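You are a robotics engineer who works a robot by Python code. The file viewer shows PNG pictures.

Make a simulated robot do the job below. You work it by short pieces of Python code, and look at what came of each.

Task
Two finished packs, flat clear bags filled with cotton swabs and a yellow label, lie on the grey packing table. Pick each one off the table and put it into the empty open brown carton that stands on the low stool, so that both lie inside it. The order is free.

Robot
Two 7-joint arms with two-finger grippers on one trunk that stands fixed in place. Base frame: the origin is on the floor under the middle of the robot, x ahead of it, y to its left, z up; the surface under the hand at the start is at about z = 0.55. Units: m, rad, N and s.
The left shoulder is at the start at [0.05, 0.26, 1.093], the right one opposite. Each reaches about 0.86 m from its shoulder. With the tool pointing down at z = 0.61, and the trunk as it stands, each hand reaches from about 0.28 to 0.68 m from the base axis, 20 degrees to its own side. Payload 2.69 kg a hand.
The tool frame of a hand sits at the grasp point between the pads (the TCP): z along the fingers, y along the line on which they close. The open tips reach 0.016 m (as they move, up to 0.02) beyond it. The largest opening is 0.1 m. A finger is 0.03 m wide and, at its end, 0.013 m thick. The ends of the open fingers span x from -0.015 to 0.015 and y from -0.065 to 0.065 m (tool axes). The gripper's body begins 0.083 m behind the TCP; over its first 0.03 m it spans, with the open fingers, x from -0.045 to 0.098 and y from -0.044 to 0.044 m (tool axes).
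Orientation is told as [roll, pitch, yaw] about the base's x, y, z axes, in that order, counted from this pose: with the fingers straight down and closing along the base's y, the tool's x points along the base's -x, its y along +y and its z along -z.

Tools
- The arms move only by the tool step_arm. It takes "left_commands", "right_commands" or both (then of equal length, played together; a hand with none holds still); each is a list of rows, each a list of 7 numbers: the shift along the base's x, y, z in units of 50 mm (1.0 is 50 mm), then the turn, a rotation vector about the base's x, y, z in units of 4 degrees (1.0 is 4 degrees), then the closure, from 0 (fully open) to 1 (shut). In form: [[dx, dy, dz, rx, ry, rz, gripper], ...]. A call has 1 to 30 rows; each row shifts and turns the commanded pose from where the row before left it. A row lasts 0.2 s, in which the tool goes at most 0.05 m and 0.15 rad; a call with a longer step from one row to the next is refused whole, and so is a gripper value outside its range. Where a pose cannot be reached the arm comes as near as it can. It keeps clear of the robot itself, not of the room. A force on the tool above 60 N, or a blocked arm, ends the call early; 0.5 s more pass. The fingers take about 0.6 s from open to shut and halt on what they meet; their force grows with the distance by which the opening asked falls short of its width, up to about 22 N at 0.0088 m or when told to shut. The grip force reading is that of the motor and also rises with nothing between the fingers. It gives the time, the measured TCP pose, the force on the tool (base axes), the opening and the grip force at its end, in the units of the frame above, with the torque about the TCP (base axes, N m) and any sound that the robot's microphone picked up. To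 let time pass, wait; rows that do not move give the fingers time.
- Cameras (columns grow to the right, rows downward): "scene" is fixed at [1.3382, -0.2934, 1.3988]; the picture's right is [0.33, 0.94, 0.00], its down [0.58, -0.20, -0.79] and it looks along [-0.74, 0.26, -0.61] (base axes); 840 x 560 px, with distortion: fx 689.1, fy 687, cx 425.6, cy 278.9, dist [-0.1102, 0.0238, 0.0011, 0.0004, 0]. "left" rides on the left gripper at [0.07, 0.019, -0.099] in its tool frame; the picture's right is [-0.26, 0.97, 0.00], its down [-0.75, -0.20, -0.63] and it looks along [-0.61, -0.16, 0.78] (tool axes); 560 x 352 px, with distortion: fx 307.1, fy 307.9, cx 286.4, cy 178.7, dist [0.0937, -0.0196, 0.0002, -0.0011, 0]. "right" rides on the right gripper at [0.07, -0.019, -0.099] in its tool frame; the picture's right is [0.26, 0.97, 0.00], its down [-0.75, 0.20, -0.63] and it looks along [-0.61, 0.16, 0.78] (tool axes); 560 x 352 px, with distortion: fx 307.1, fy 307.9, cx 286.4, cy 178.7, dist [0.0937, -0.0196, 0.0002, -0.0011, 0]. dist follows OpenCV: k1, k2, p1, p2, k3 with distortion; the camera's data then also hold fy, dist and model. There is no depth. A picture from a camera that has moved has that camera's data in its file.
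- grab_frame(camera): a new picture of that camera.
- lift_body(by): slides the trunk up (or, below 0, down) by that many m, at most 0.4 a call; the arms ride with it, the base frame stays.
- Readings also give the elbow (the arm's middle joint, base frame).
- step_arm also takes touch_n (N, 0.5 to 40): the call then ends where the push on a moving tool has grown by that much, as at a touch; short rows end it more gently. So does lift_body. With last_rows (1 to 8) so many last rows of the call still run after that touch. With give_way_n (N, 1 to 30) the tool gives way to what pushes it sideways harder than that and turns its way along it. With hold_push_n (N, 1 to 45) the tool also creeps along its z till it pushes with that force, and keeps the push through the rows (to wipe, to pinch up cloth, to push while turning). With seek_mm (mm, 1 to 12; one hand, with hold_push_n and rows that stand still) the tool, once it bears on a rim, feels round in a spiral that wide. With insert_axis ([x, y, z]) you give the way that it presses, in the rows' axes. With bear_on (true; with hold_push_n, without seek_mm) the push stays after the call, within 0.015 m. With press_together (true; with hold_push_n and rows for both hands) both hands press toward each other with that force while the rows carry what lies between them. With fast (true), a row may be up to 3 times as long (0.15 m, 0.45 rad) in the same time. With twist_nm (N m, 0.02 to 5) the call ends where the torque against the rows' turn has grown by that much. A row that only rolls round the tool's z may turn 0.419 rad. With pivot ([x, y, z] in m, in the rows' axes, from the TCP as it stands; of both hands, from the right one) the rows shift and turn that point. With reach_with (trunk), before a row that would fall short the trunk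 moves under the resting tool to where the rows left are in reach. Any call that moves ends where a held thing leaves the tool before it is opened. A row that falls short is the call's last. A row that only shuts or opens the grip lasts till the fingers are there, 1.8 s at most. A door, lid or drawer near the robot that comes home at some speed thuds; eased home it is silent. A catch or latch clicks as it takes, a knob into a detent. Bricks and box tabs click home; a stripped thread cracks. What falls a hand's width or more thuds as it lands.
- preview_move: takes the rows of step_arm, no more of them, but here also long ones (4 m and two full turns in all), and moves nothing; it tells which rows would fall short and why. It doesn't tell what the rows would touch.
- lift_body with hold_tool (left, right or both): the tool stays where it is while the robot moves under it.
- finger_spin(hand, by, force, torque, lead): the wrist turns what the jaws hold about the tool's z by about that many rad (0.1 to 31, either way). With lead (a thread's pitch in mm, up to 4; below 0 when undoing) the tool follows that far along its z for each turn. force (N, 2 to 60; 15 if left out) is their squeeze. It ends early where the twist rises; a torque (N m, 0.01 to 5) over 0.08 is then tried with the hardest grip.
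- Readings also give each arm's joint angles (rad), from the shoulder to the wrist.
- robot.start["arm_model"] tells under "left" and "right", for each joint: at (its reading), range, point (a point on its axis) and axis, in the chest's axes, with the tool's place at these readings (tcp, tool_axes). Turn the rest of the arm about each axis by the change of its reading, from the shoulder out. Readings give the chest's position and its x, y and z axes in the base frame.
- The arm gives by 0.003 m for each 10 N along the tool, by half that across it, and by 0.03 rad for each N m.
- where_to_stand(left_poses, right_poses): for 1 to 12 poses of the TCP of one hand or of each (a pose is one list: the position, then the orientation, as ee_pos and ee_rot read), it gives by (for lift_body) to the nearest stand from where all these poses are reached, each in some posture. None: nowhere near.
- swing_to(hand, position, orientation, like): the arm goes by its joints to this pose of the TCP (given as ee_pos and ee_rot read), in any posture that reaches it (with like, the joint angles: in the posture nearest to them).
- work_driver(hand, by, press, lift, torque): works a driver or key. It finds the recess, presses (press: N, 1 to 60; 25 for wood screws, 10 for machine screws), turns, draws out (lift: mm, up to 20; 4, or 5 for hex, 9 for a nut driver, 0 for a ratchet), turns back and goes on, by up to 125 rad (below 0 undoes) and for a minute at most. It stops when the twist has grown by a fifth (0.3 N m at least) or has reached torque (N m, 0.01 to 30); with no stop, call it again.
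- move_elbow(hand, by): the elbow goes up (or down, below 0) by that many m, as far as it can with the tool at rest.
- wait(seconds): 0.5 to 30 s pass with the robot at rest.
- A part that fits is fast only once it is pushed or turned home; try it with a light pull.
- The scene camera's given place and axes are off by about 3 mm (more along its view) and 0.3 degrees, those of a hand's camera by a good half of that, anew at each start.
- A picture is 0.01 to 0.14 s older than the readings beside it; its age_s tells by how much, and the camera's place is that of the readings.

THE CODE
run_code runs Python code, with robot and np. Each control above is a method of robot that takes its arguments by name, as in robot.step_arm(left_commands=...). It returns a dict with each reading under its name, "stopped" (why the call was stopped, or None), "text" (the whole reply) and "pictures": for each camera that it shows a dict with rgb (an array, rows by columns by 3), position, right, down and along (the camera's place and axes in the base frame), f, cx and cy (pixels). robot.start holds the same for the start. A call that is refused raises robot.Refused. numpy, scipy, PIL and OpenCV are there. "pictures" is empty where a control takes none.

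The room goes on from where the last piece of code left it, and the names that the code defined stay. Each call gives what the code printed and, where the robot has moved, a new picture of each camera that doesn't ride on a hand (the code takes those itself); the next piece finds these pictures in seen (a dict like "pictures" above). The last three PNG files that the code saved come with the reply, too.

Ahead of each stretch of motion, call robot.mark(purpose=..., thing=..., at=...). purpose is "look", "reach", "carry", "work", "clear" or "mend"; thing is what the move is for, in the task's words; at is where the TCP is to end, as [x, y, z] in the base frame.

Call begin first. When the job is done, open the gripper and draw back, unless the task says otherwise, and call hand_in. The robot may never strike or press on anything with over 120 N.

Request:
begin()

```text
The code runs in /workdir/runs/start0.
time_s: 0.0
left_ee_pos: [0.575, 0.2218, 0.7992]
left_ee_rot: [0.0, 0.0, 0.002]
left_wrist_force: [-0.7, 0.5, -0.7]
left_wrist_torque: [0.0, 0.0, 0.02]
left_finger_gap: 0.1
left_grip_force: 0.0
left_joint angles: [1.216, 0.562, -1.262, 1.342, 1.255, -1.611, 0.728]
left_elbow: [0.3227, 0.4189, 0.9987]
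right_ee_pos: [0.4796, -0.1862, 0.8451]
right_ee_rot: [-0.001, 0.0, 0.0]
right_wrist_force: [-0.1, 0.3, 0.2]
right_wrist_torque: [-0.03, -0.02, 0.02]
right_finger_gap: 0.1001
right_grip_force: 0.0
right_joint angles: [1.279, 0.691, -1.325, 1.794, -1.777, 1.676, -2.077]
right_elbow: [0.307, -0.4576, 1.0201]
trunk travel left (down, up): [-0.151, 0.172]
chest position: [0.0002, -0.0011, 1.0939]
chest axes: [[1.0, 0.0004, 0.0], [-0.0004, 1.0, 0.0], [0.0, 0.0, 1.0]]
at 0 s; pictures: scene
```

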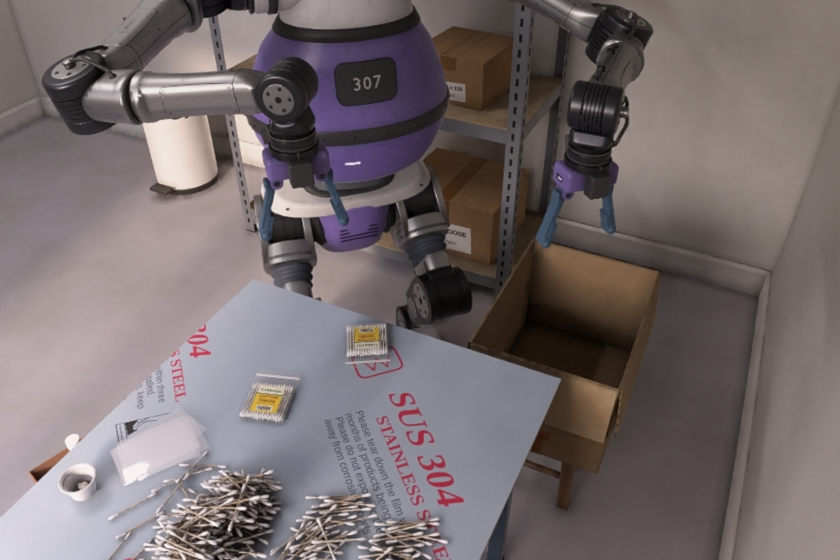

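```python
from PIL import Image
import cv2
print(robot.start.keys())
P={}
for c in ['scene','left','right']:
    r=robot.grab_frame(camera=c)
    p=r['pictures'][c]; P[c]=p
    print(c,{k:v for k,v in p.items() if k!='rgb'})
    im=Image.fromarray(p['rgb']); im=im.resize((im.width*2,im.height*2),Image.LANCZOS); im.save(c+'.png')
print(robot.start['arm_model'])
```

```text
dict_keys(['stopped', 'text', 'time_s', 'left_ee_pos', 'left_ee_rot', 'left_wrist_force', 'left_wrist_torque', 'left_finger_gap', 'left_grip_force', 'left_joint angles', 'left_elbow', 'right_ee_pos', 'right_ee_rot', 'right_wrist_force', 'right_wrist_torque', 'right_finger_gap', 'right_grip_force', 'right_joint angles', 'right_elbow', 'trunk travel left (down, up)', 'chest position', 'chest axes', 'pictures', 'arm_model'])
scene {'position': array([ 1.3382, -0.2934,  1.3988]), 'right': array([0.3337, 0.9427, 0.    ]), 'down': array([ 0.5792, -0.205 , -0.789 ]), 'along': array([-0.7438,  0.2633, -0.6144]), 'f': 689.1, 'cx': 425.6, 'cy': 278.9, 'fy': 687.0, 'dist': array([-0.1102,  0.0238,  0.0011,  0.0004,  0.    ]), 'model': 'radial', 'age_s': 0.113}
left {'position': array([0.5052, 0.2402, 0.8998]), 'right': array([ 0.258 ,  0.9661, -0.    ]), 'down': array([ 0.7504, -0.2004,  0.6298]), 'along': array([ 0.6086, -0.1625, -0.7767]), 'f': 307.1, 'cx': 286.4, 'cy': 178.7, 'fy': 307.9, 'dist': array([ 0.0937, -0.0196,  0.0002, -0.0011,  0.    ]), 'model': 'radial', 'age_s': 0.045}
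right {'position': array([ 0.4097, -0.2068,  0.9445]), 'right': array([-2.593e-01,  9.658e-01, -7.000e-04]), 'down': array([0.7505, 0.2019, 0.6292]), 'along': array([ 0.6079,  0.1625, -0.7772]), 'f': 307.1, 'cx': 286.4, 'cy': 178.7, 'fy': 307.9, 'dist': array([ 0.0937, -0.0196,  0.0002, -0.0011,  0.    ]), 'model': 'radial', 'age_s': 0.013}
{'left': {'at': [1.21702, 0.56217, -1.26117, 1.34251, 1.25507, -1.61164, 0.72763], 'range': [[-1.15192, 2.96706], [-0.40143, 2.56563], [-2.56563, 2.56563], [0.03491, 2.51327], [-2.86234, 2.86234], [-2.00713, 2.00713], [-3.00197, 3.00197]], 'point': [[0.05, 0.1914, 0.0], [0.05, 0.26, 0.0], [0.1286, 0.3128, -0.029], [0.3236, 0.4198, -0.0945], [0.4128, 0.3658, -0.0965], [0.5752, 0.2213, -0.0877], [0.5752, 0.2213, -0.1427]], 'axis': [[0.0, -1.0, 0.0], [0.3464, 0.0, 0.9381], [-0.7937, -0.5331, 0.2931], [-0.1775, -0.2578, -0.9497], [-0.7464, 0.6642, -0.0408], [-0.6648, -0.7471, 0.0001], [0.0001, 0.0001, 1.0]], 'slides': [False, False, False, False, False, False, False], 'tcp': [0.5752, 0.2213, -0.2927], 'tool_axes': [[-1.0, -0.0005, 0.0001], [-0.0005, 1.0, -0.0001], [-0.0001, -0.0001, -1.0]]}, 'right': {'at': [1.2802, 0.69115, -1.32418, 1.79385, -1.77605, 1.67517, -2.07781], 'range': [[-1.15192, 2.96706], [-0.40143, 2.56563], [-2.56563, 2.56563], [0.03491, 2.51327], [-2.86234, 2.86234], [-2.00713, 2.00713], [-3.00197, 3.00197]], 'point': [[0.05, -0.1914, 0.0], [0.05, -0.26, 0.0], [0.1231, -0.3231, -0.0219], [0.3068, -0.4554, -0.0717], [0.3736, -0.3755, -0.0651], [0.4786, -0.1863, -0.0425], [0.4786, -0.1863, -0.0975]], 'axis': [[0.0, -1.0, 0.0], [-0.2866, 0.0, -0.9581], [0.7381, -0.6375, -0.2208], [0.1288, -0.1881, 0.9737], [0.4826, 0.8697, 0.1041], [-0.8744, 0.4852, 0.0001], [-0.0002, 0.0, -1.0]], 'slides': [False, False, False, False, False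, False, False], 'tcp': [0.4785, -0.1863, -0.2475], 'tool_axes': [[-1.0, -0.0004, 0.0002], [-0.0004, 1.0, 0.0], [-0.0002, 0.0, -1.0]]}}
at 0 s; pictures: scene.png, left.png, right.png
```

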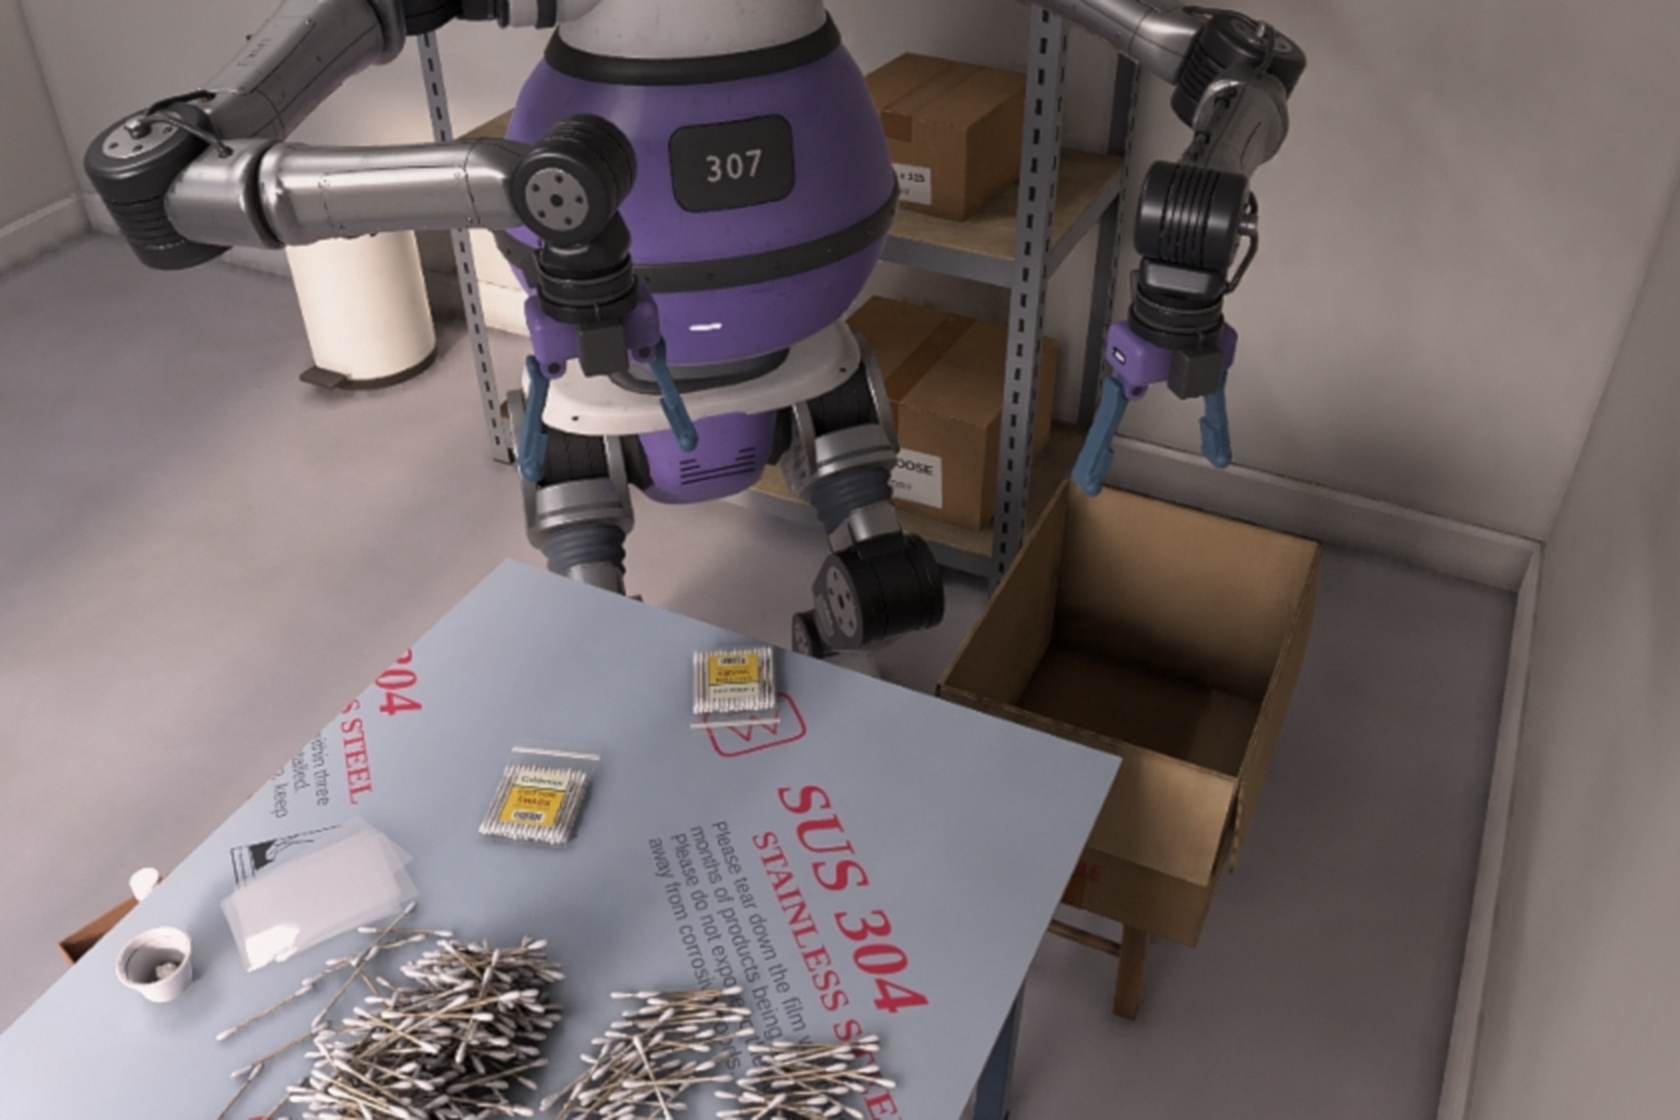

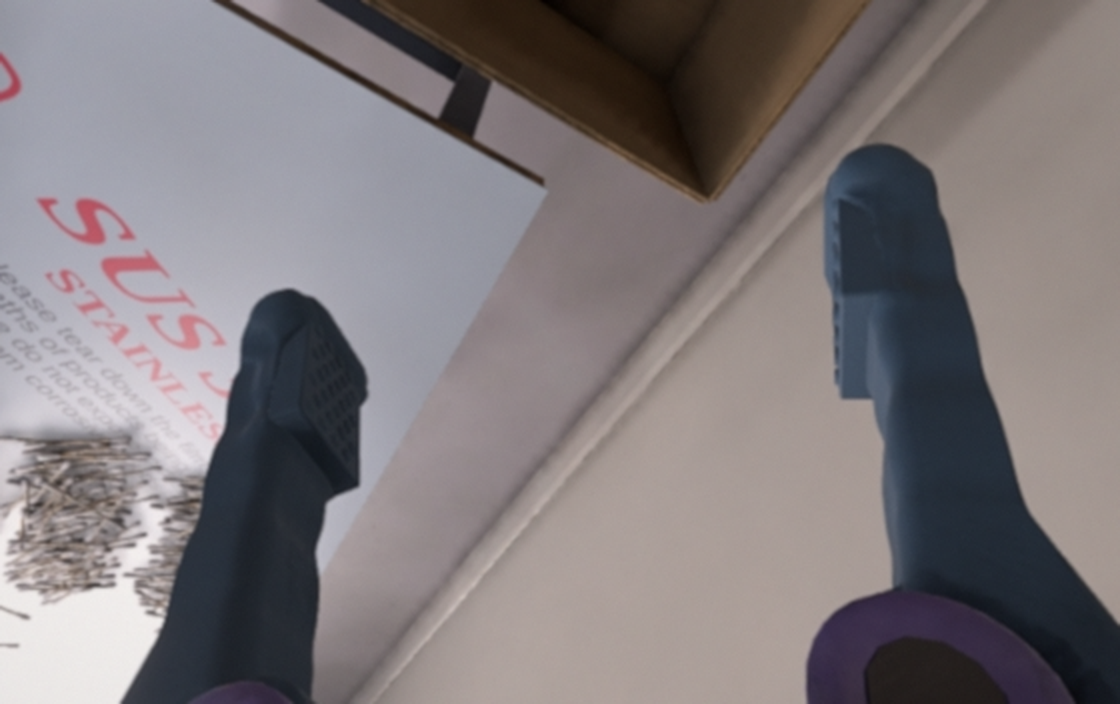

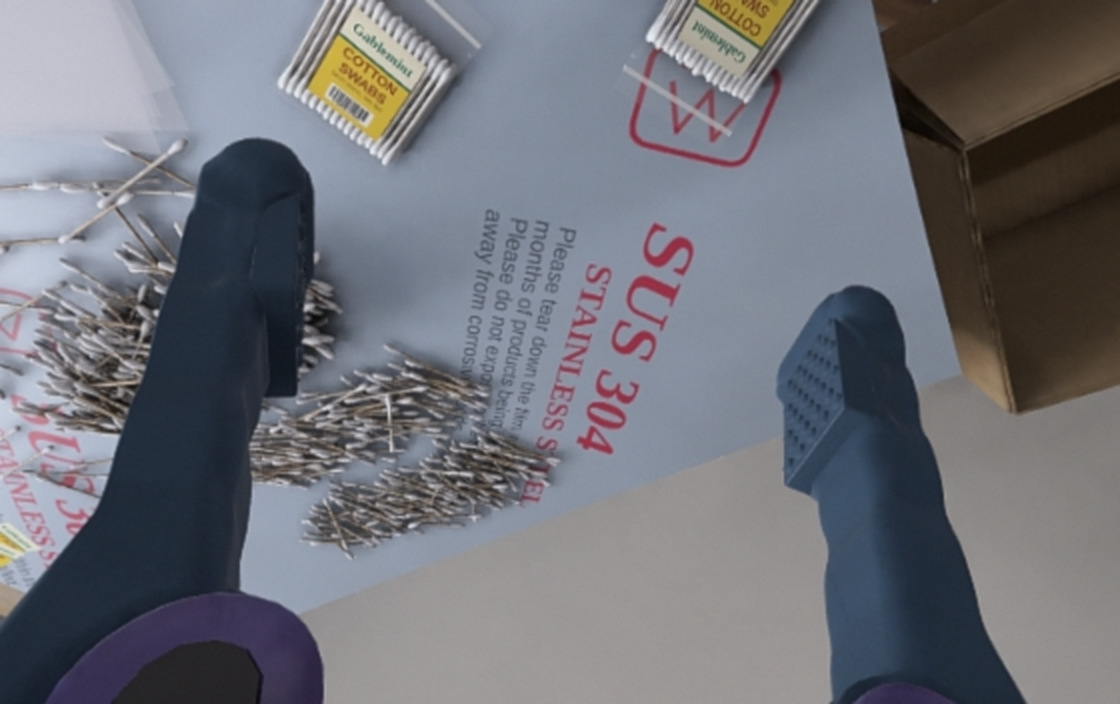

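```python
def ray(p,u,v):
    K=np.array([[p['f'],0,p['cx']],[0,p['fy'],p['cy']],[0,0,1]])
    n=cv2.undistortPointsIter(np.array([[[u,v]]],float),K,np.array(p['dist']),None,None,(3,50,1e-9))[0,0]
    d=p['right']*n[0]+p['down']*n[1]+p['along']
    return np.array(p['position']),d/np.linalg.norm(d)
def onz(p,u,v,z):
    o,d=ray(p,u,v); return o+d*(z-o[2])/d[2]
def tri(*obs):
    A=np.zeros((3,3));b=np.zeros(3);R=[]
    for p,u,v in obs:
        o,d=ray(p,u,v);M=np.eye(3)-np.outer(d,d);A+=M;b+=M@o;R.append((o,M))
    x=np.linalg.solve(A,b)
    return x,[float(np.linalg.norm(M@(x-o))) for o,M in R]
def proj(p,X):
    X=np.atleast_2d(np.array(X,float))-p['position']
    c=np.stack([X@p['right'],X@p['down'],X@p['along']],1)
    K=np.array([[p['f'],0,p['cx']],[0,p['fy'],p['cy']],[0,0,1]])
    return cv2.projectPoints(c,np.zeros(3),np.zeros(3),K,np.array(p['dist']))[0][:,0]
def crop(p,box,s,name):
    im=Image.fromarray(p['rgb']).crop(box); im=im.resize((im.width*s,im.height*s),Image.BICUBIC); im.save(name)
np.set_printoptions(precision=4,suppress=True)
S,L,Rr=P['scene'],P['left'],P['right']
print('table corner',tri((S,560.5,378.5),(L,273,94.5)))
print('carton far corner',tri((S,616,388),(L,354,101)),tri((S,616,388),(Rr,507,206)))
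print('carton', tri((S,469,343),(Rr,481,74)))
crop(S,(220,300,420,440),6,'a.png')
crop(Rr,(120,0,440,110),4,'b.png')
crop(S,(440,220,700,520),4,'c.png')
```

```text
table corner (array([0.6501, 0.1884, 0.5551]), [0.0032175448935027415, 0.0032175448935026774])
carton far corner (array([0.6903, 0.279 , 0.5383]), [0.0008207613115125616, 0.0008207613115126167]) (array([0.6897, 0.2789, 0.5339]), [0.0033896007855212995, 0.0033896007855213866])
carton (array([0.4956, 0.0867, 0.5293]), [0.0033099590367332648, 0.0033099590367332427])
at 0 s; pictures: a.png, b.png, c.png
```

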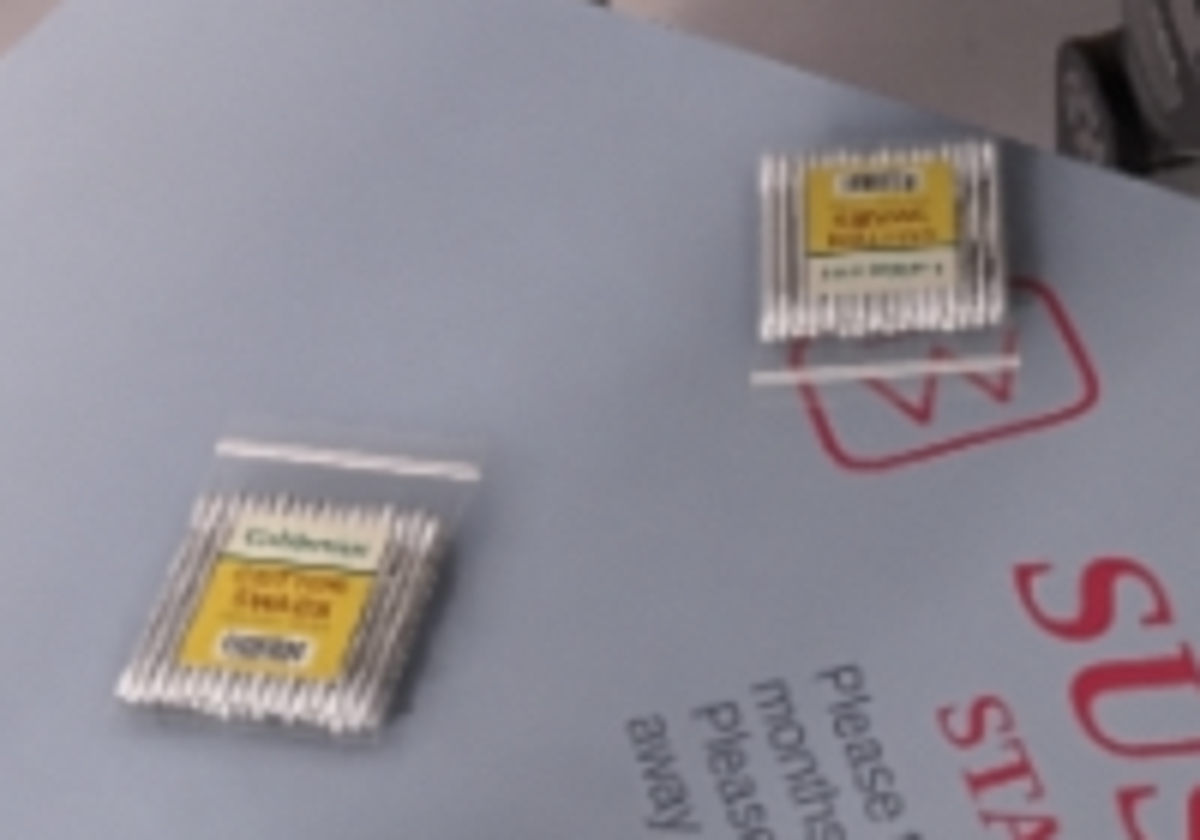

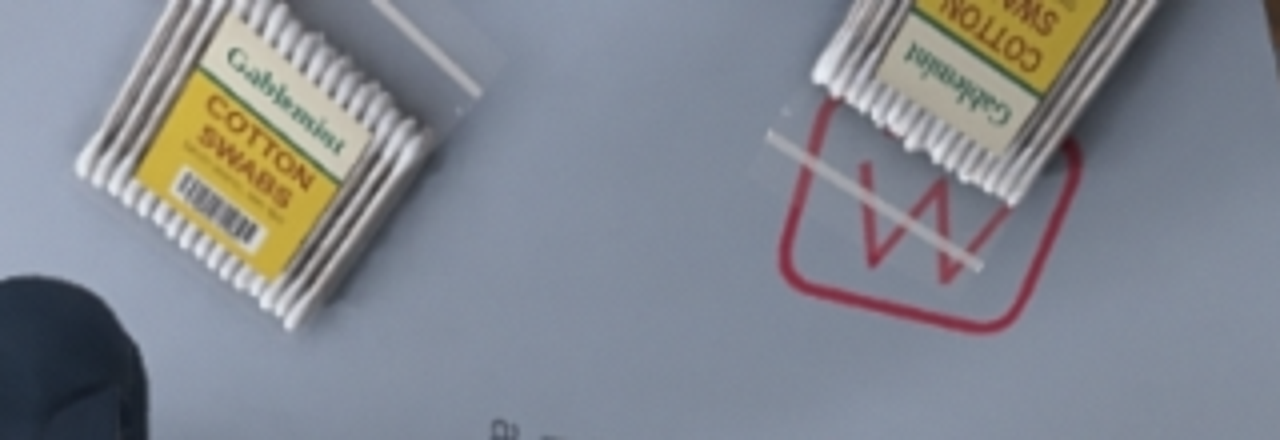

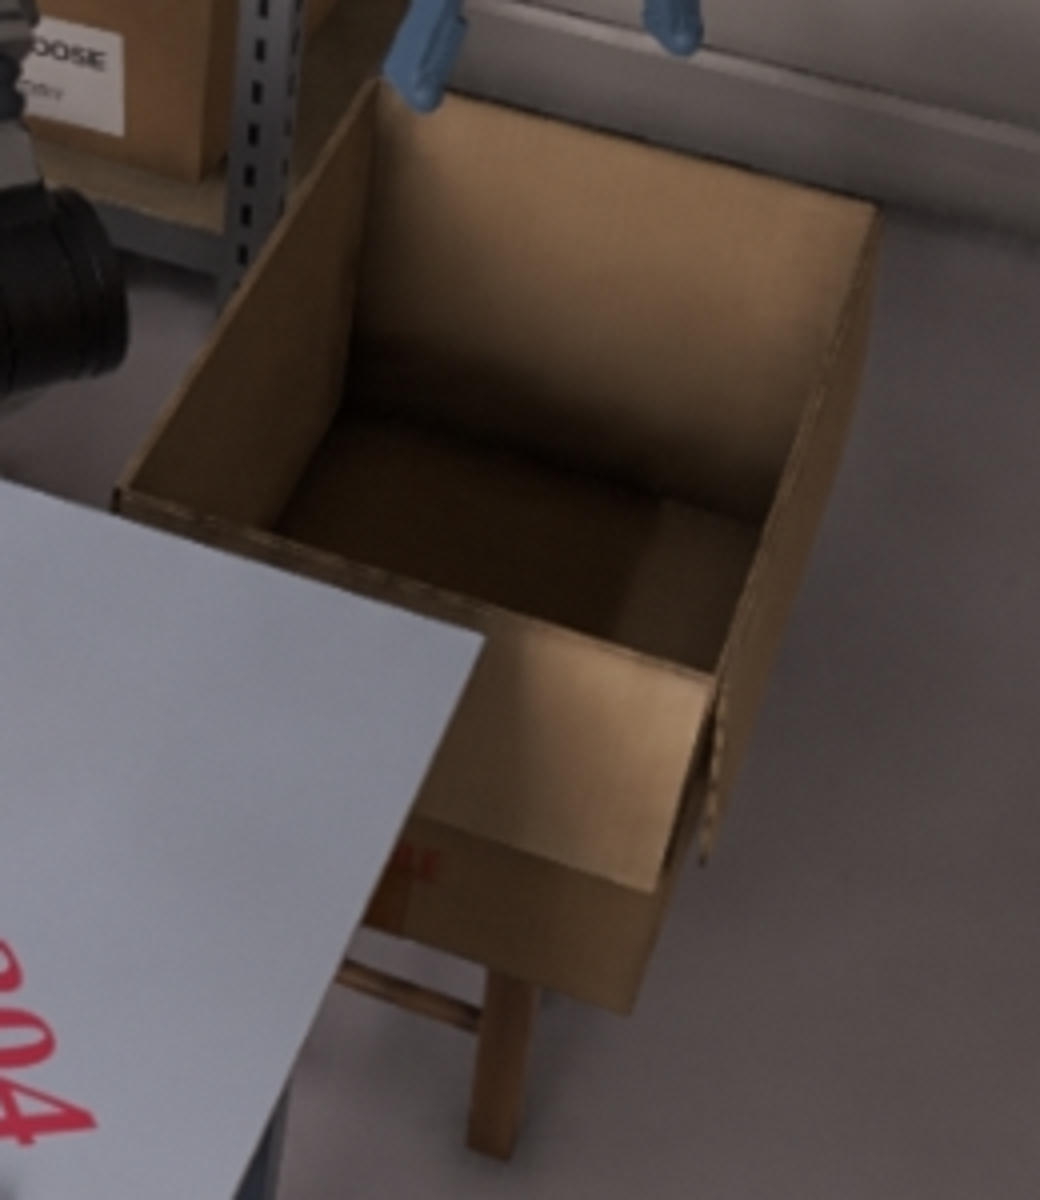

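```python
def cc(x0,y0,s): return lambda X,Y:(x0+(X+.5)/s-.5,y0+(Y+.5)/s-.5)
a=cc(220,300,6);b=cc(120,0,4);c=cc(440,220,4)
for n,pa,pb in [('A zip r',(480,472),(480,95)),('A lab TL',(240,513),(228,12)),('A lab TR',(388,524),(371,127)),('A lab BR',(337,682),(272,282)),('A lab BL',(179,664),(133,175)),
 ('B zip l',(752,379),(768,133)),('B zip r',(1020,360),(982,268)),('B lab',(812,296),(877,78)),('B lab',(957,288),(1003,155)),('W1',(926,424),(875,266)),('W2',(1003,404),(946,283)),('W3',(950,368),(942,183))]:
    print(n,tri((S,*a(*pa)),(Rr,*b(*pb))))
for n,pa in [('A',(195,497)),('A',(442,516)),('A',(378,728)),('A',(115,695)),('B',(760,155)),('B',(998,143)),('B',(1005,322)),('B',(760,338))]:
    print(n,onz(S,*a(*pa),0.562))
for pc in [(122,490),(380,78),(878,208),(716,678)]:
    print('rim',onz(S,*c(*pc),0.535))
for z in (0.25,0.28,0.3,0.32,0.35):
    print(z,onz(S,*c(340,412),z),onz(S,*c(630,1015),z),onz(L,335,40,z))
for uv in [(253,279),(560.5,378.5),(0,517),(487,560)]: print('table',onz(S,*uv,0.55))
# top views
def top(p,z,x0,x1,y0,y1,res):
    xs=np.arange(x1,x0,-res);ys=np.arange(y1,y0,-res)
    X,Y=np.meshgrid(xs,ys,indexing='ij')
    uv=proj(p,np.stack([X.ravel(),Y.ravel(),np.full(X.size,z)],1)).reshape(X.shape+(2,)).astype(np.float32)
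    return cv2.remap(p['rgb'],uv[...,0],uv[...,1],cv2.INTER_CUBIC)
Image.fromarray(top(S,0.55,0.1,1.0,-0.6,0.6,0.001)).save('a.png')
```

```text
A zip r (array([ 0.5081, -0.2298,  0.5602]), [0.005513007809075457, 0.005513007809075461])
A lab TL (array([ 0.5059, -0.2962,  0.5656]), [0.005447056158702456, 0.005447056158702522])
A lab TR (array([ 0.5232, -0.2579,  0.5646]), [0.005264672398479125, 0.005264672398479256])
A lab BR (array([ 0.5748, -0.2818,  0.5642]), [0.005849007218007975, 0.005849007218007959])
A lab BL (array([ 0.5548, -0.3208,  0.5649]), [0.005816075146229266, 0.005816075146229208])
B zip l (array([ 0.4963, -0.1482,  0.5576]), [0.005519258545009707, 0.005519258545009723])
B zip r (array([ 0.5155, -0.0727,  0.5576]), [0.004961688615671513, 0.004961688615671558])
B lab (array([ 0.4743, -0.124 ,  0.5627]), [0.005448726859438248, 0.005448726859438243])
B lab (array([ 0.4838, -0.0819,  0.5609]), [0.004685420871761859, 0.0046854208717618424])
W1 (array([ 0.5249, -0.1038,  0.5516]), [0.0046531204544725795, 0.004653120454472597])
W2 (array([ 0.5243, -0.0803,  0.5512]), [0.00434350759246726, 0.004343507592467257])
W3 (array([ 0.4988, -0.0902,  0.5444]), [0.005704217348188375, 0.0057042173481884305])
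A [ 0.4943 -0.302   0.562 ]
A [ 0.5239 -0.2378  0.562 ]
A [ 0.5938 -0.2686  0.562 ]
A [ 0.5599 -0.3332  0.562 ]
B [ 0.4073 -0.1172  0.562 ]
B [ 0.4261 -0.0474  0.562 ]
B [ 0.5016 -0.0683  0.562 ]
B [ 0.4845 -0.137   0.562 ]
rim [0.4973 0.0905 0.535 ]
rim [0.2375 0.352  0.535 ]
rim [0.432  0.5463 0.535 ]
rim [0.6918 0.285  0.535 ]
0.25 [0.1996 0.3737 0.25  ] [0.6645 0.3111 0.25  ] [0.7004 0.2872 0.25  ]
0.28 [0.2294 0.3563 0.28  ] [0.6821 0.2953 0.28  ] [0.6914 0.285  0.28  ]
0.3 [0.2492 0.3447 0.3   ] [0.6938 0.2848 0.3   ] [0.6854 0.2836 0.3   ]
0.32 [0.269  0.3331 0.32  ] [0.7055 0.2743 0.32  ] [0.6794 0.2822 0.32  ]
0.35 [0.2988 0.3157 0.35  ] [0.7231 0.2585 0.35  ] [0.6704 0.28   0.35  ]
table [ 0.1945 -0.2582  0.55  ]
table [0.6474 0.1942 0.55  ]
table [ 0.6332 -0.6951  0.55  ]
table [ 0.9132 -0.0563  0.55  ]
at 0 s; pictures: a.png
```

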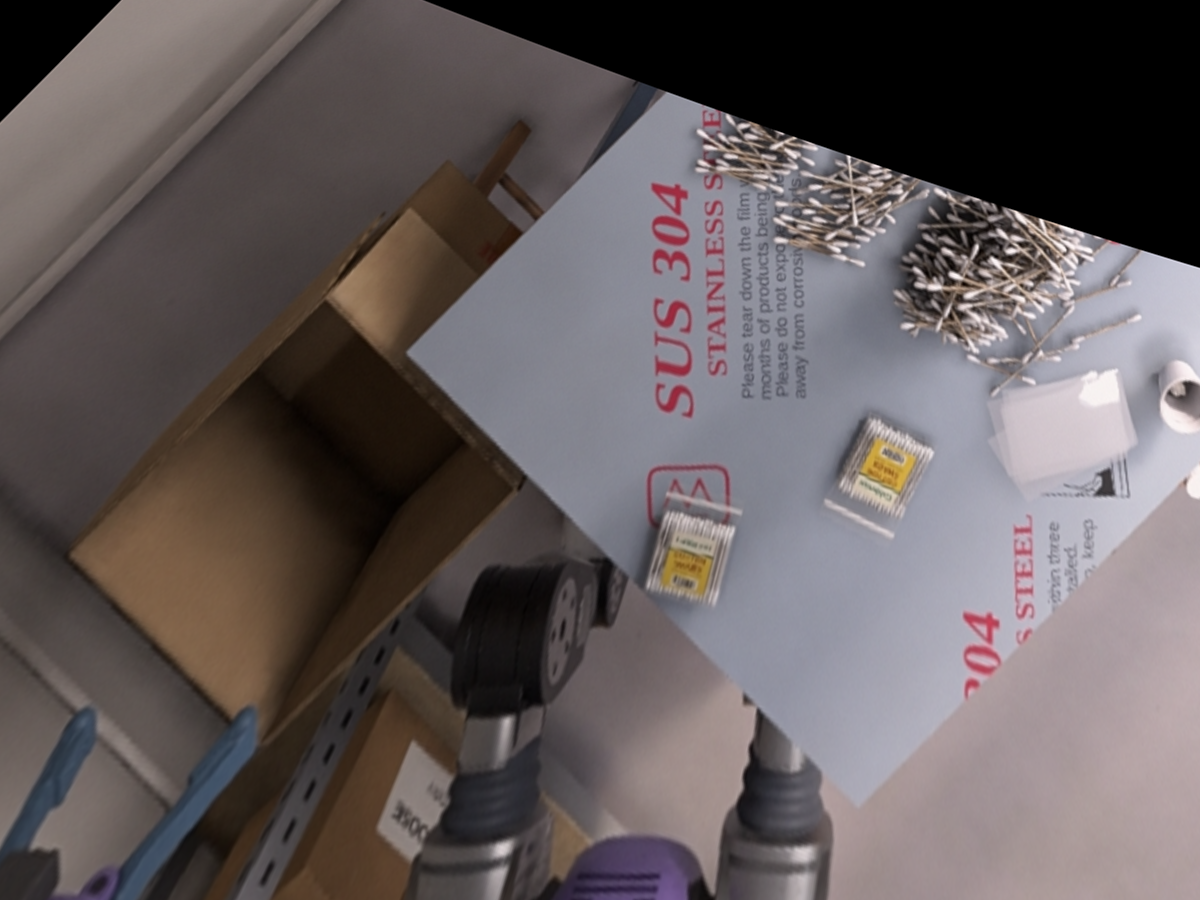

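```python
def wts(**k):
    try:
        r=robot.where_to_stand(**k); print(k,'->',r['text'][:300])
    except robot.Refused as e: print('ref',e)
wts(left_poses=[[0.455,-0.093,0.57,0,0,-0.26]])
wts(left_poses=[[0.543,-0.285,0.57,0,0,-0.44]])
wts(left_poses=[[0.53,-0.28,0.57,0,-0.8,-0.44]])
wts(right_poses=[[0.543,-0.285,0.57,0,0,-0.44]])
wts(left_poses=[[0.42,0.365,0.318,0,0,-0.78]])
wts(left_poses=[[0.51,0.275,0.318,0,0,-0.78]])
for z in (0.55,0.5,0.45,0.4,0.35):
  for pit in (0,-0.4):
    wts(right_poses=[[0.48,0.21,z,0,pit,0.78]])
```

```text
{'left_poses': [[0.455, -0.093, 0.57, 0, 0, -0.26]]} -> by: None
{'left_poses': [[0.543, -0.285, 0.57, 0, 0, -0.44]]} -> by: None
{'left_poses': [[0.53, -0.28, 0.57, 0, -0.8, -0.44]]} -> by: None
{'right_poses': [[0.543, -0.285, 0.57, 0, 0, -0.44]]} -> by: -0.1
{'left_poses': [[0.42, 0.365, 0.318, 0, 0, -0.78]]} -> by: -0.1
{'left_poses': [[0.51, 0.275, 0.318, 0, 0, -0.78]]} -> by: None
{'right_poses': [[0.48, 0.21, 0.55, 0, 0, 0.78]]} -> by: None
{'right_poses': [[0.48, 0.21, 0.55, 0, -0.4, 0.78]]} -> by: -0.1
{'right_poses': [[0.48, 0.21, 0.5, 0, 0, 0.78]]} -> by: None
{'right_poses': [[0.48, 0.21, 0.5, 0, -0.4, 0.78]]} -> by: None
{'right_poses': [[0.48, 0.21, 0.45, 0, 0, 0.78]]} -> by: None
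{'right_poses': [[0.48, 0.21, 0.45, 0, -0.4, 0.78]]} -> by: None
{'right_poses': [[0.48, 0.21, 0.4, 0, 0, 0.78]]} -> by: None
{'right_poses': [[0.48, 0.21, 0.4, 0, -0.4, 0.78]]} -> by: None
{'right_poses': [[0.48, 0.21, 0.35, 0, 0, 0.78]]} -> by: None
{'right_poses': [[0.48, 0.21, 0.35, 0, -0.4, 0.78]]} -> by: None
at 0 s; pictures: scene
```

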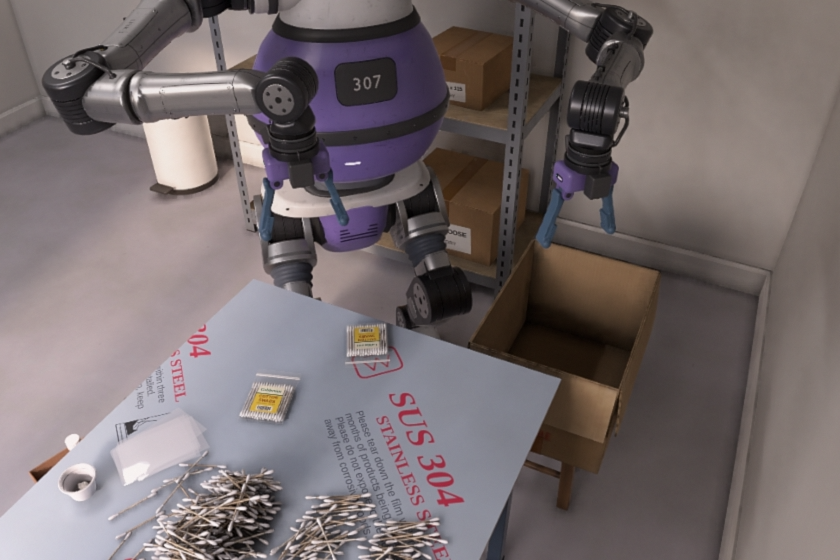

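```python
from scipy.spatial.transform import Rotation as Rot
from scipy.optimize import least_squares
AM=robot.start['arm_model']
R0=np.diag([-1.,1,-1])
def fk(h,q,cz=1.0939):
    m=AM[h]; Rm=np.eye(3); t=np.zeros(3); pts=[]
    for i in range(7):
        p=np.array(m['point'][i]); ax=np.array(m['axis'][i]); ax=ax/np.linalg.norm(ax)
        pts.append(Rm@p+t)
        Ri=Rot.from_rotvec(ax*(q[i]-m['at'][i])).as_matrix()
        t=t+Rm@(p-Ri@p); Rm=Rm@Ri
    off=np.array([0,0,cz])
    return Rm@np.array(m['tcp'])+t+off, Rm@np.array(m['tool_axes']).T, np.array(pts)+off
def Rof(rpy): return Rot.from_euler('xyz',rpy).as_matrix()@R0
def ik(h,pos,rpy,cz,q0=None,mg=0.05):
    m=AM[h]; rg=np.array(m['range']); q0=np.array(m['at'] if q0 is None else q0); Rt=Rof(rpy)
    def f(q):
        p,Rm,_=fk(h,q,cz)
        return np.r_[(p-pos)*10,Rot.from_matrix(Rm@Rt.T).as_rotvec()*2,(q-q0)*0.01]
    s=least_squares(f,np.clip(q0,rg[:,0]+mg+1e-3,rg[:,1]-mg-1e-3),bounds=(rg[:,0]+mg,rg[:,1]-mg))
    p,Rm,pts=fk(h,s.x,cz)
    return s.x.round(2),round(float(np.linalg.norm(p-pos)),4),pts[3].round(3),pts[5].round(3)
for cz in (1.0939,0.994,0.945):
    print(cz)
    print('B',ik('left',[0.455,-0.093,0.57],[0,0,-0.26],cz))
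    print('mid',ik('left',[0.55,0.02,0.57],[0,0,-0.26],cz))
    print('midR',ik('right',[0.55,0.02,0.57],[0,0,-0.26],cz))
    print('box',ik('left',[0.42,0.365,0.318],[0,0,-0.78],cz))
    print('box',ik('left',[0.48,0.275,0.318],[0,0,-0.78],cz))
d=(np.array([0.455,-0.093,0.67])-robot.start['left_ee_pos'])/0.05
print(robot.preview_move(left_commands=[[*d,0,0,-15/4,0]],right_commands=[[1.2,-3,-2,0,0,-6,0]])['text'])
```

```text
1.0939
B (array([ 0.89, -0.26, -1.54,  0.7 ,  0.97, -1.21,  0.8 ]), 0.0, array([0.295, 0.156, 0.897]), array([ 0.455, -0.093,  0.775]))
mid (array([ 0.97, -0.14, -1.45,  0.5 ,  1.08, -1.15,  0.45]), 0.0, array([0.319, 0.194, 0.913]), array([0.55 , 0.02 , 0.775]))
midR (array([ 1.  , -0.35, -1.55,  0.18, -1.91,  1.08, -2.27]), 0.0028, array([ 0.305, -0.128,  0.93 ]), array([0.546, 0.017, 0.776]))
box (array([ 0.53,  0.2 , -1.09,  0.12,  1.22, -0.52, -0.93]), 0.0294, array([0.223, 0.309, 0.816]), array([0.39 , 0.357, 0.547]))
box (array([ 0.59,  0.07, -1.08,  0.12,  1.01, -0.52, -0.7 ]), 0.0502, array([0.241, 0.267, 0.824]), array([0.426, 0.273, 0.562]))
0.994
B (array([ 1.02, -0.13, -1.49,  1.07,  1.02, -1.44,  0.95]), 0.0, array([0.328, 0.197, 0.827]), array([ 0.455, -0.093,  0.775]))
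mid (array([ 1.08,  0.05, -1.42,  0.95,  1.1 , -1.39,  0.65]), 0.0, array([0.344, 0.256, 0.842]), array([0.55 , 0.02 , 0.775]))
midR (array([ 1.12, -0.08, -1.48,  0.81, -1.99,  1.35, -1.97]), 0.0, array([ 0.345, -0.214,  0.853]), array([0.55 , 0.02 , 0.775]))
box (array([ 0.63,  0.59, -1.47,  0.86,  1.19, -0.74, -0.39]), 0.0, array([0.218, 0.428, 0.764]), array([0.42 , 0.365, 0.523]))
box (array([ 0.7 ,  0.28, -1.42,  0.53,  1.19, -0.81, -0.44]), 0.0, array([0.261, 0.332, 0.75 ]), array([0.48 , 0.275, 0.523]))
0.945
B (array([ 1.09, -0.11, -1.45,  1.17,  1.07, -1.53,  1.  ]), 0.0, array([0.341, 0.206, 0.797]), array([ 0.455, -0.093,  0.775]))
mid (array([ 1.15,  0.09, -1.39,  1.07,  1.14, -1.48,  0.7 ]), 0.0, array([0.353, 0.27 , 0.812]), array([0.55 , 0.02 , 0.775]))
midR (array([ 1.18, -0.03, -1.45,  0.94, -1.96,  1.44, -1.91]), 0.0, array([ 0.356, -0.231,  0.823]), array([0.55 , 0.02 , 0.775]))
box (array([ 0.69,  0.74, -1.52,  1.13,  1.14, -0.82, -0.24]), 0.0, array([0.215, 0.467, 0.748]), array([0.42 , 0.365, 0.523]))
box (array([ 0.76,  0.47, -1.49,  0.9 ,  1.13, -0.91, -0.22]), 0.0, array([0.261, 0.391, 0.726]), array([0.48 , 0.275, 0.523]))
every row is in reach
at 0 s; pictures: scene
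```

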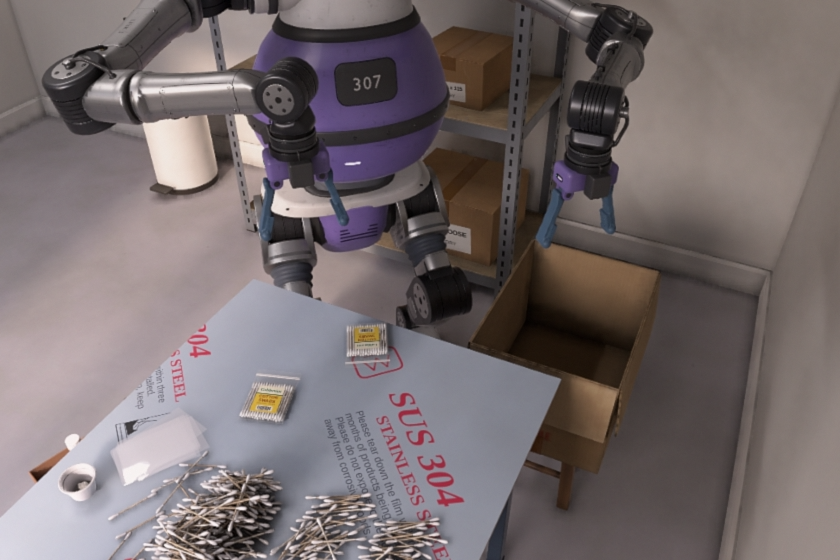

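```python
for z in (0.35,0.4,0.45,0.5): print(z,'knee',onz(S,421,300,z),onz(S,471,297,z))
for z in (0.40,0.42,0.44,0.46): print(z,'flap',onz(S,*c(655,890),z),onz(Rr,445,32,z))
for z in (0.65,0.7,0.75): print(z,'pelvis',onz(S,350,212,z))
crop(S,(240,150,560,380),4,'a.png')
im=(255*(Rr['rgb']/255.)**0.6).astype(np.uint8); crop({'rgb':im},(400,0,560,230),4,'b.png')
```

```text
0.35 knee [0.1422 0.1183 0.35  ] [0.1716 0.235  0.35  ]
0.4 knee [0.1993 0.0987 0.4   ] [0.2272 0.2098 0.4   ]
0.45 knee [0.2563 0.0791 0.45  ] [0.2828 0.1846 0.45  ]
0.5 knee [0.3133 0.0594 0.5   ] [0.3384 0.1594 0.5   ]
0.4 flap [0.6957 0.2783 0.4   ] [0.4781 0.0745 0.4   ]
0.42 flap [0.7086 0.2668 0.42  ] [0.4756 0.0641 0.42  ]
0.44 flap [0.7214 0.2554 0.44  ] [0.4731 0.0538 0.44  ]
0.46 flap [0.7343 0.2439 0.46  ] [0.4706 0.0435 0.46  ]
0.65 pelvis [ 0.1717 -0.0431  0.65  ]
0.7 pelvis [ 0.2496 -0.0598  0.7   ]
0.75 pelvis [ 0.3275 -0.0765  0.75  ]
at 0 s; pictures: a.png, b.png
```

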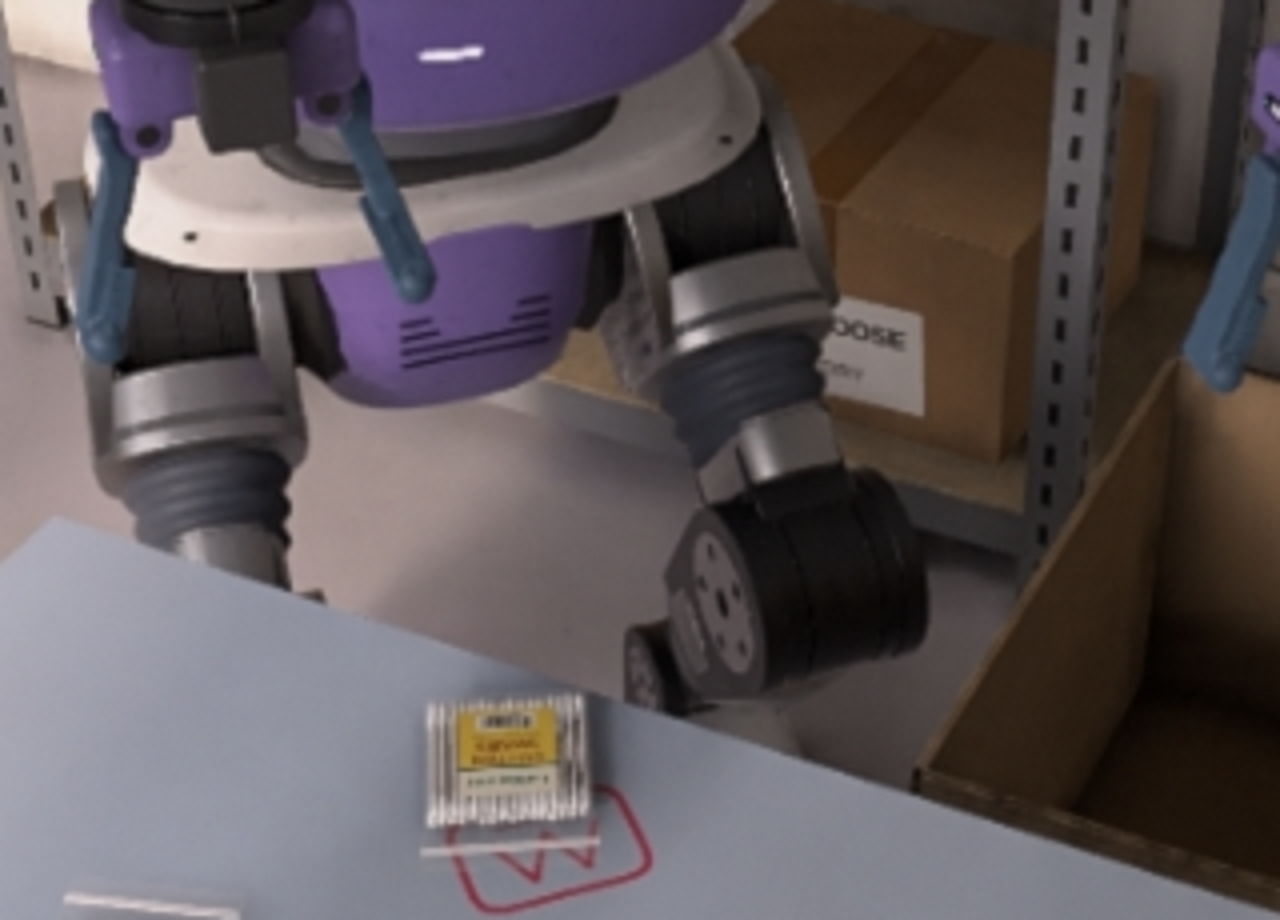

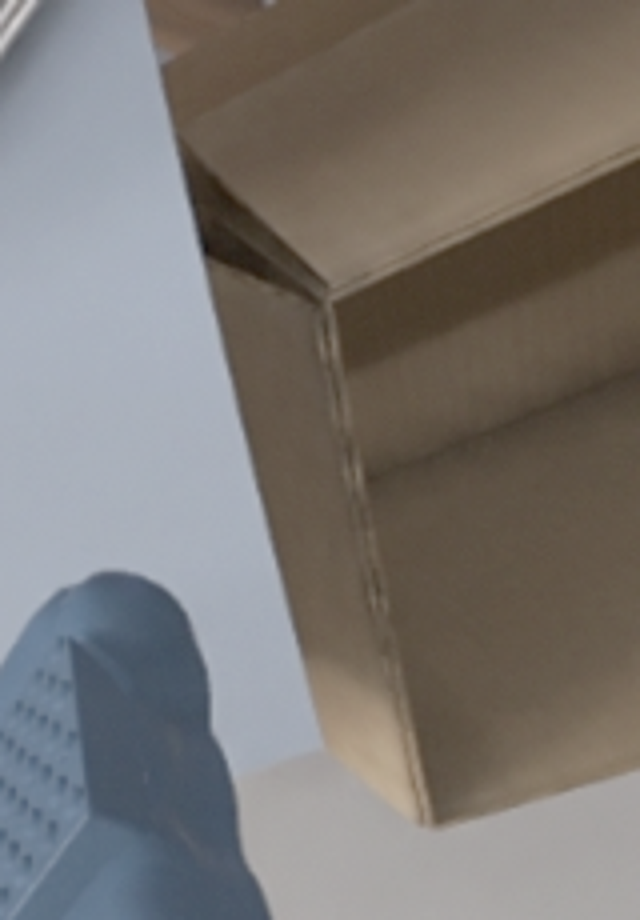

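```python
from scipy.interpolate import PchipInterpolator
cur={h:np.r_[robot.start[h+'_ee_pos'],robot.start[h+'_ee_rot'][2]] for h in ('left','right')}
def upd(r):
    for h in cur: cur[h]=np.r_[r[h+'_ee_pos'],r[h+'_ee_rot'][2]]
    print(r['stopped'],r['time_s'])
    for h in cur: print(h,r[h+'_ee_pos'],r[h+'_ee_rot'],'F',r[h+'_wrist_force'],'gap',r[h+'_finger_gap'],r[h+'_grip_force'],'elb',r[h+'_elbow'])
    return r
def rows(h,wps,n,g,ease=True):
    W=np.array([cur[h]]+[np.array(w,float) for w in wps])
    s=np.r_[0,np.cumsum(np.linalg.norm(np.diff(W[:,:3],axis=0),axis=1)+1e-6)]
    f=PchipInterpolator(s/s[-1],W)
    v=np.minimum(np.minimum(np.arange(n)+1,np.arange(n)[::-1]+1),2.5) if ease else np.ones(n)
    t=np.r_[0,np.cumsum(v)]/v.sum()
    D=np.diff(f(t),axis=0); G=np.broadcast_to(g,(n,))
    return [[float(d[0]/.05),float(d[1]/.05),float(d[2]/.05),0,0,float(np.degrees(d[3])/4),float(gg)] for d,gg in zip(D,G)]
def shot(cn,s=2,gamma=1):
    p=robot.grab_frame(camera=cn)['pictures'][cn]
    im=Image.fromarray((255*(p['rgb']/255.)**gamma).astype(np.uint8)); im.resize((im.width*s,im.height*s),Image.BICUBIC).save(cn+'.png'); return p
hB=[0.445,-0.085,0.645,np.radians(-15)]; hA=[0.535,-0.280,0.645,np.radians(-25)]
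robot.mark(purpose='reach',thing='the two packs of cotton swabs',at=hB[:3])
r=upd(robot.lift_body(by=-0.12))
lr=rows('left',[hB],10,0); rr=rows('right',[hA],7,0)+[[0]*7]*3
pv=robot.preview_move(left_commands=lr,right_commands=rr)['text'];print(pv)
if r['stopped'] is None and 'every row is in reach' in pv:
    r=upd(robot.step_arm(left_commands=lr,right_commands=rr))
    L1=shot('left');R1=shot('right')
```

```text
None 2.0
left [0.5746, 0.2214, 0.6803] [0.0, 0.0, 0.002] F [1.0, -0.3, 0.4] gap 0.1 0.1 elb [0.3232, 0.4204, 0.8794]
right [0.4801, -0.1867, 0.7266] [-0.001, 0.0, 0.0] F [-0.2, -0.5, -0.8] gap 0.1001 0.1 elb [0.3041, -0.4575, 0.9016]
every row is in reach
None 4.5
left [0.4466, -0.0859, 0.6449] [0.0, -0.003, -0.263] F [-0.3, 1.0, 0.4] gap 0.1 0.1 elb [0.3489, 0.2202, 0.8423]
right [0.5324, -0.2785, 0.6432] [-0.002, 0.0, -0.434] F [0.1, 0.3, -1.0] gap 0.1001 0.1 elb [0.2814, -0.4766, 0.8742]
at 5 s; pictures: scene, left.png, right.png
```

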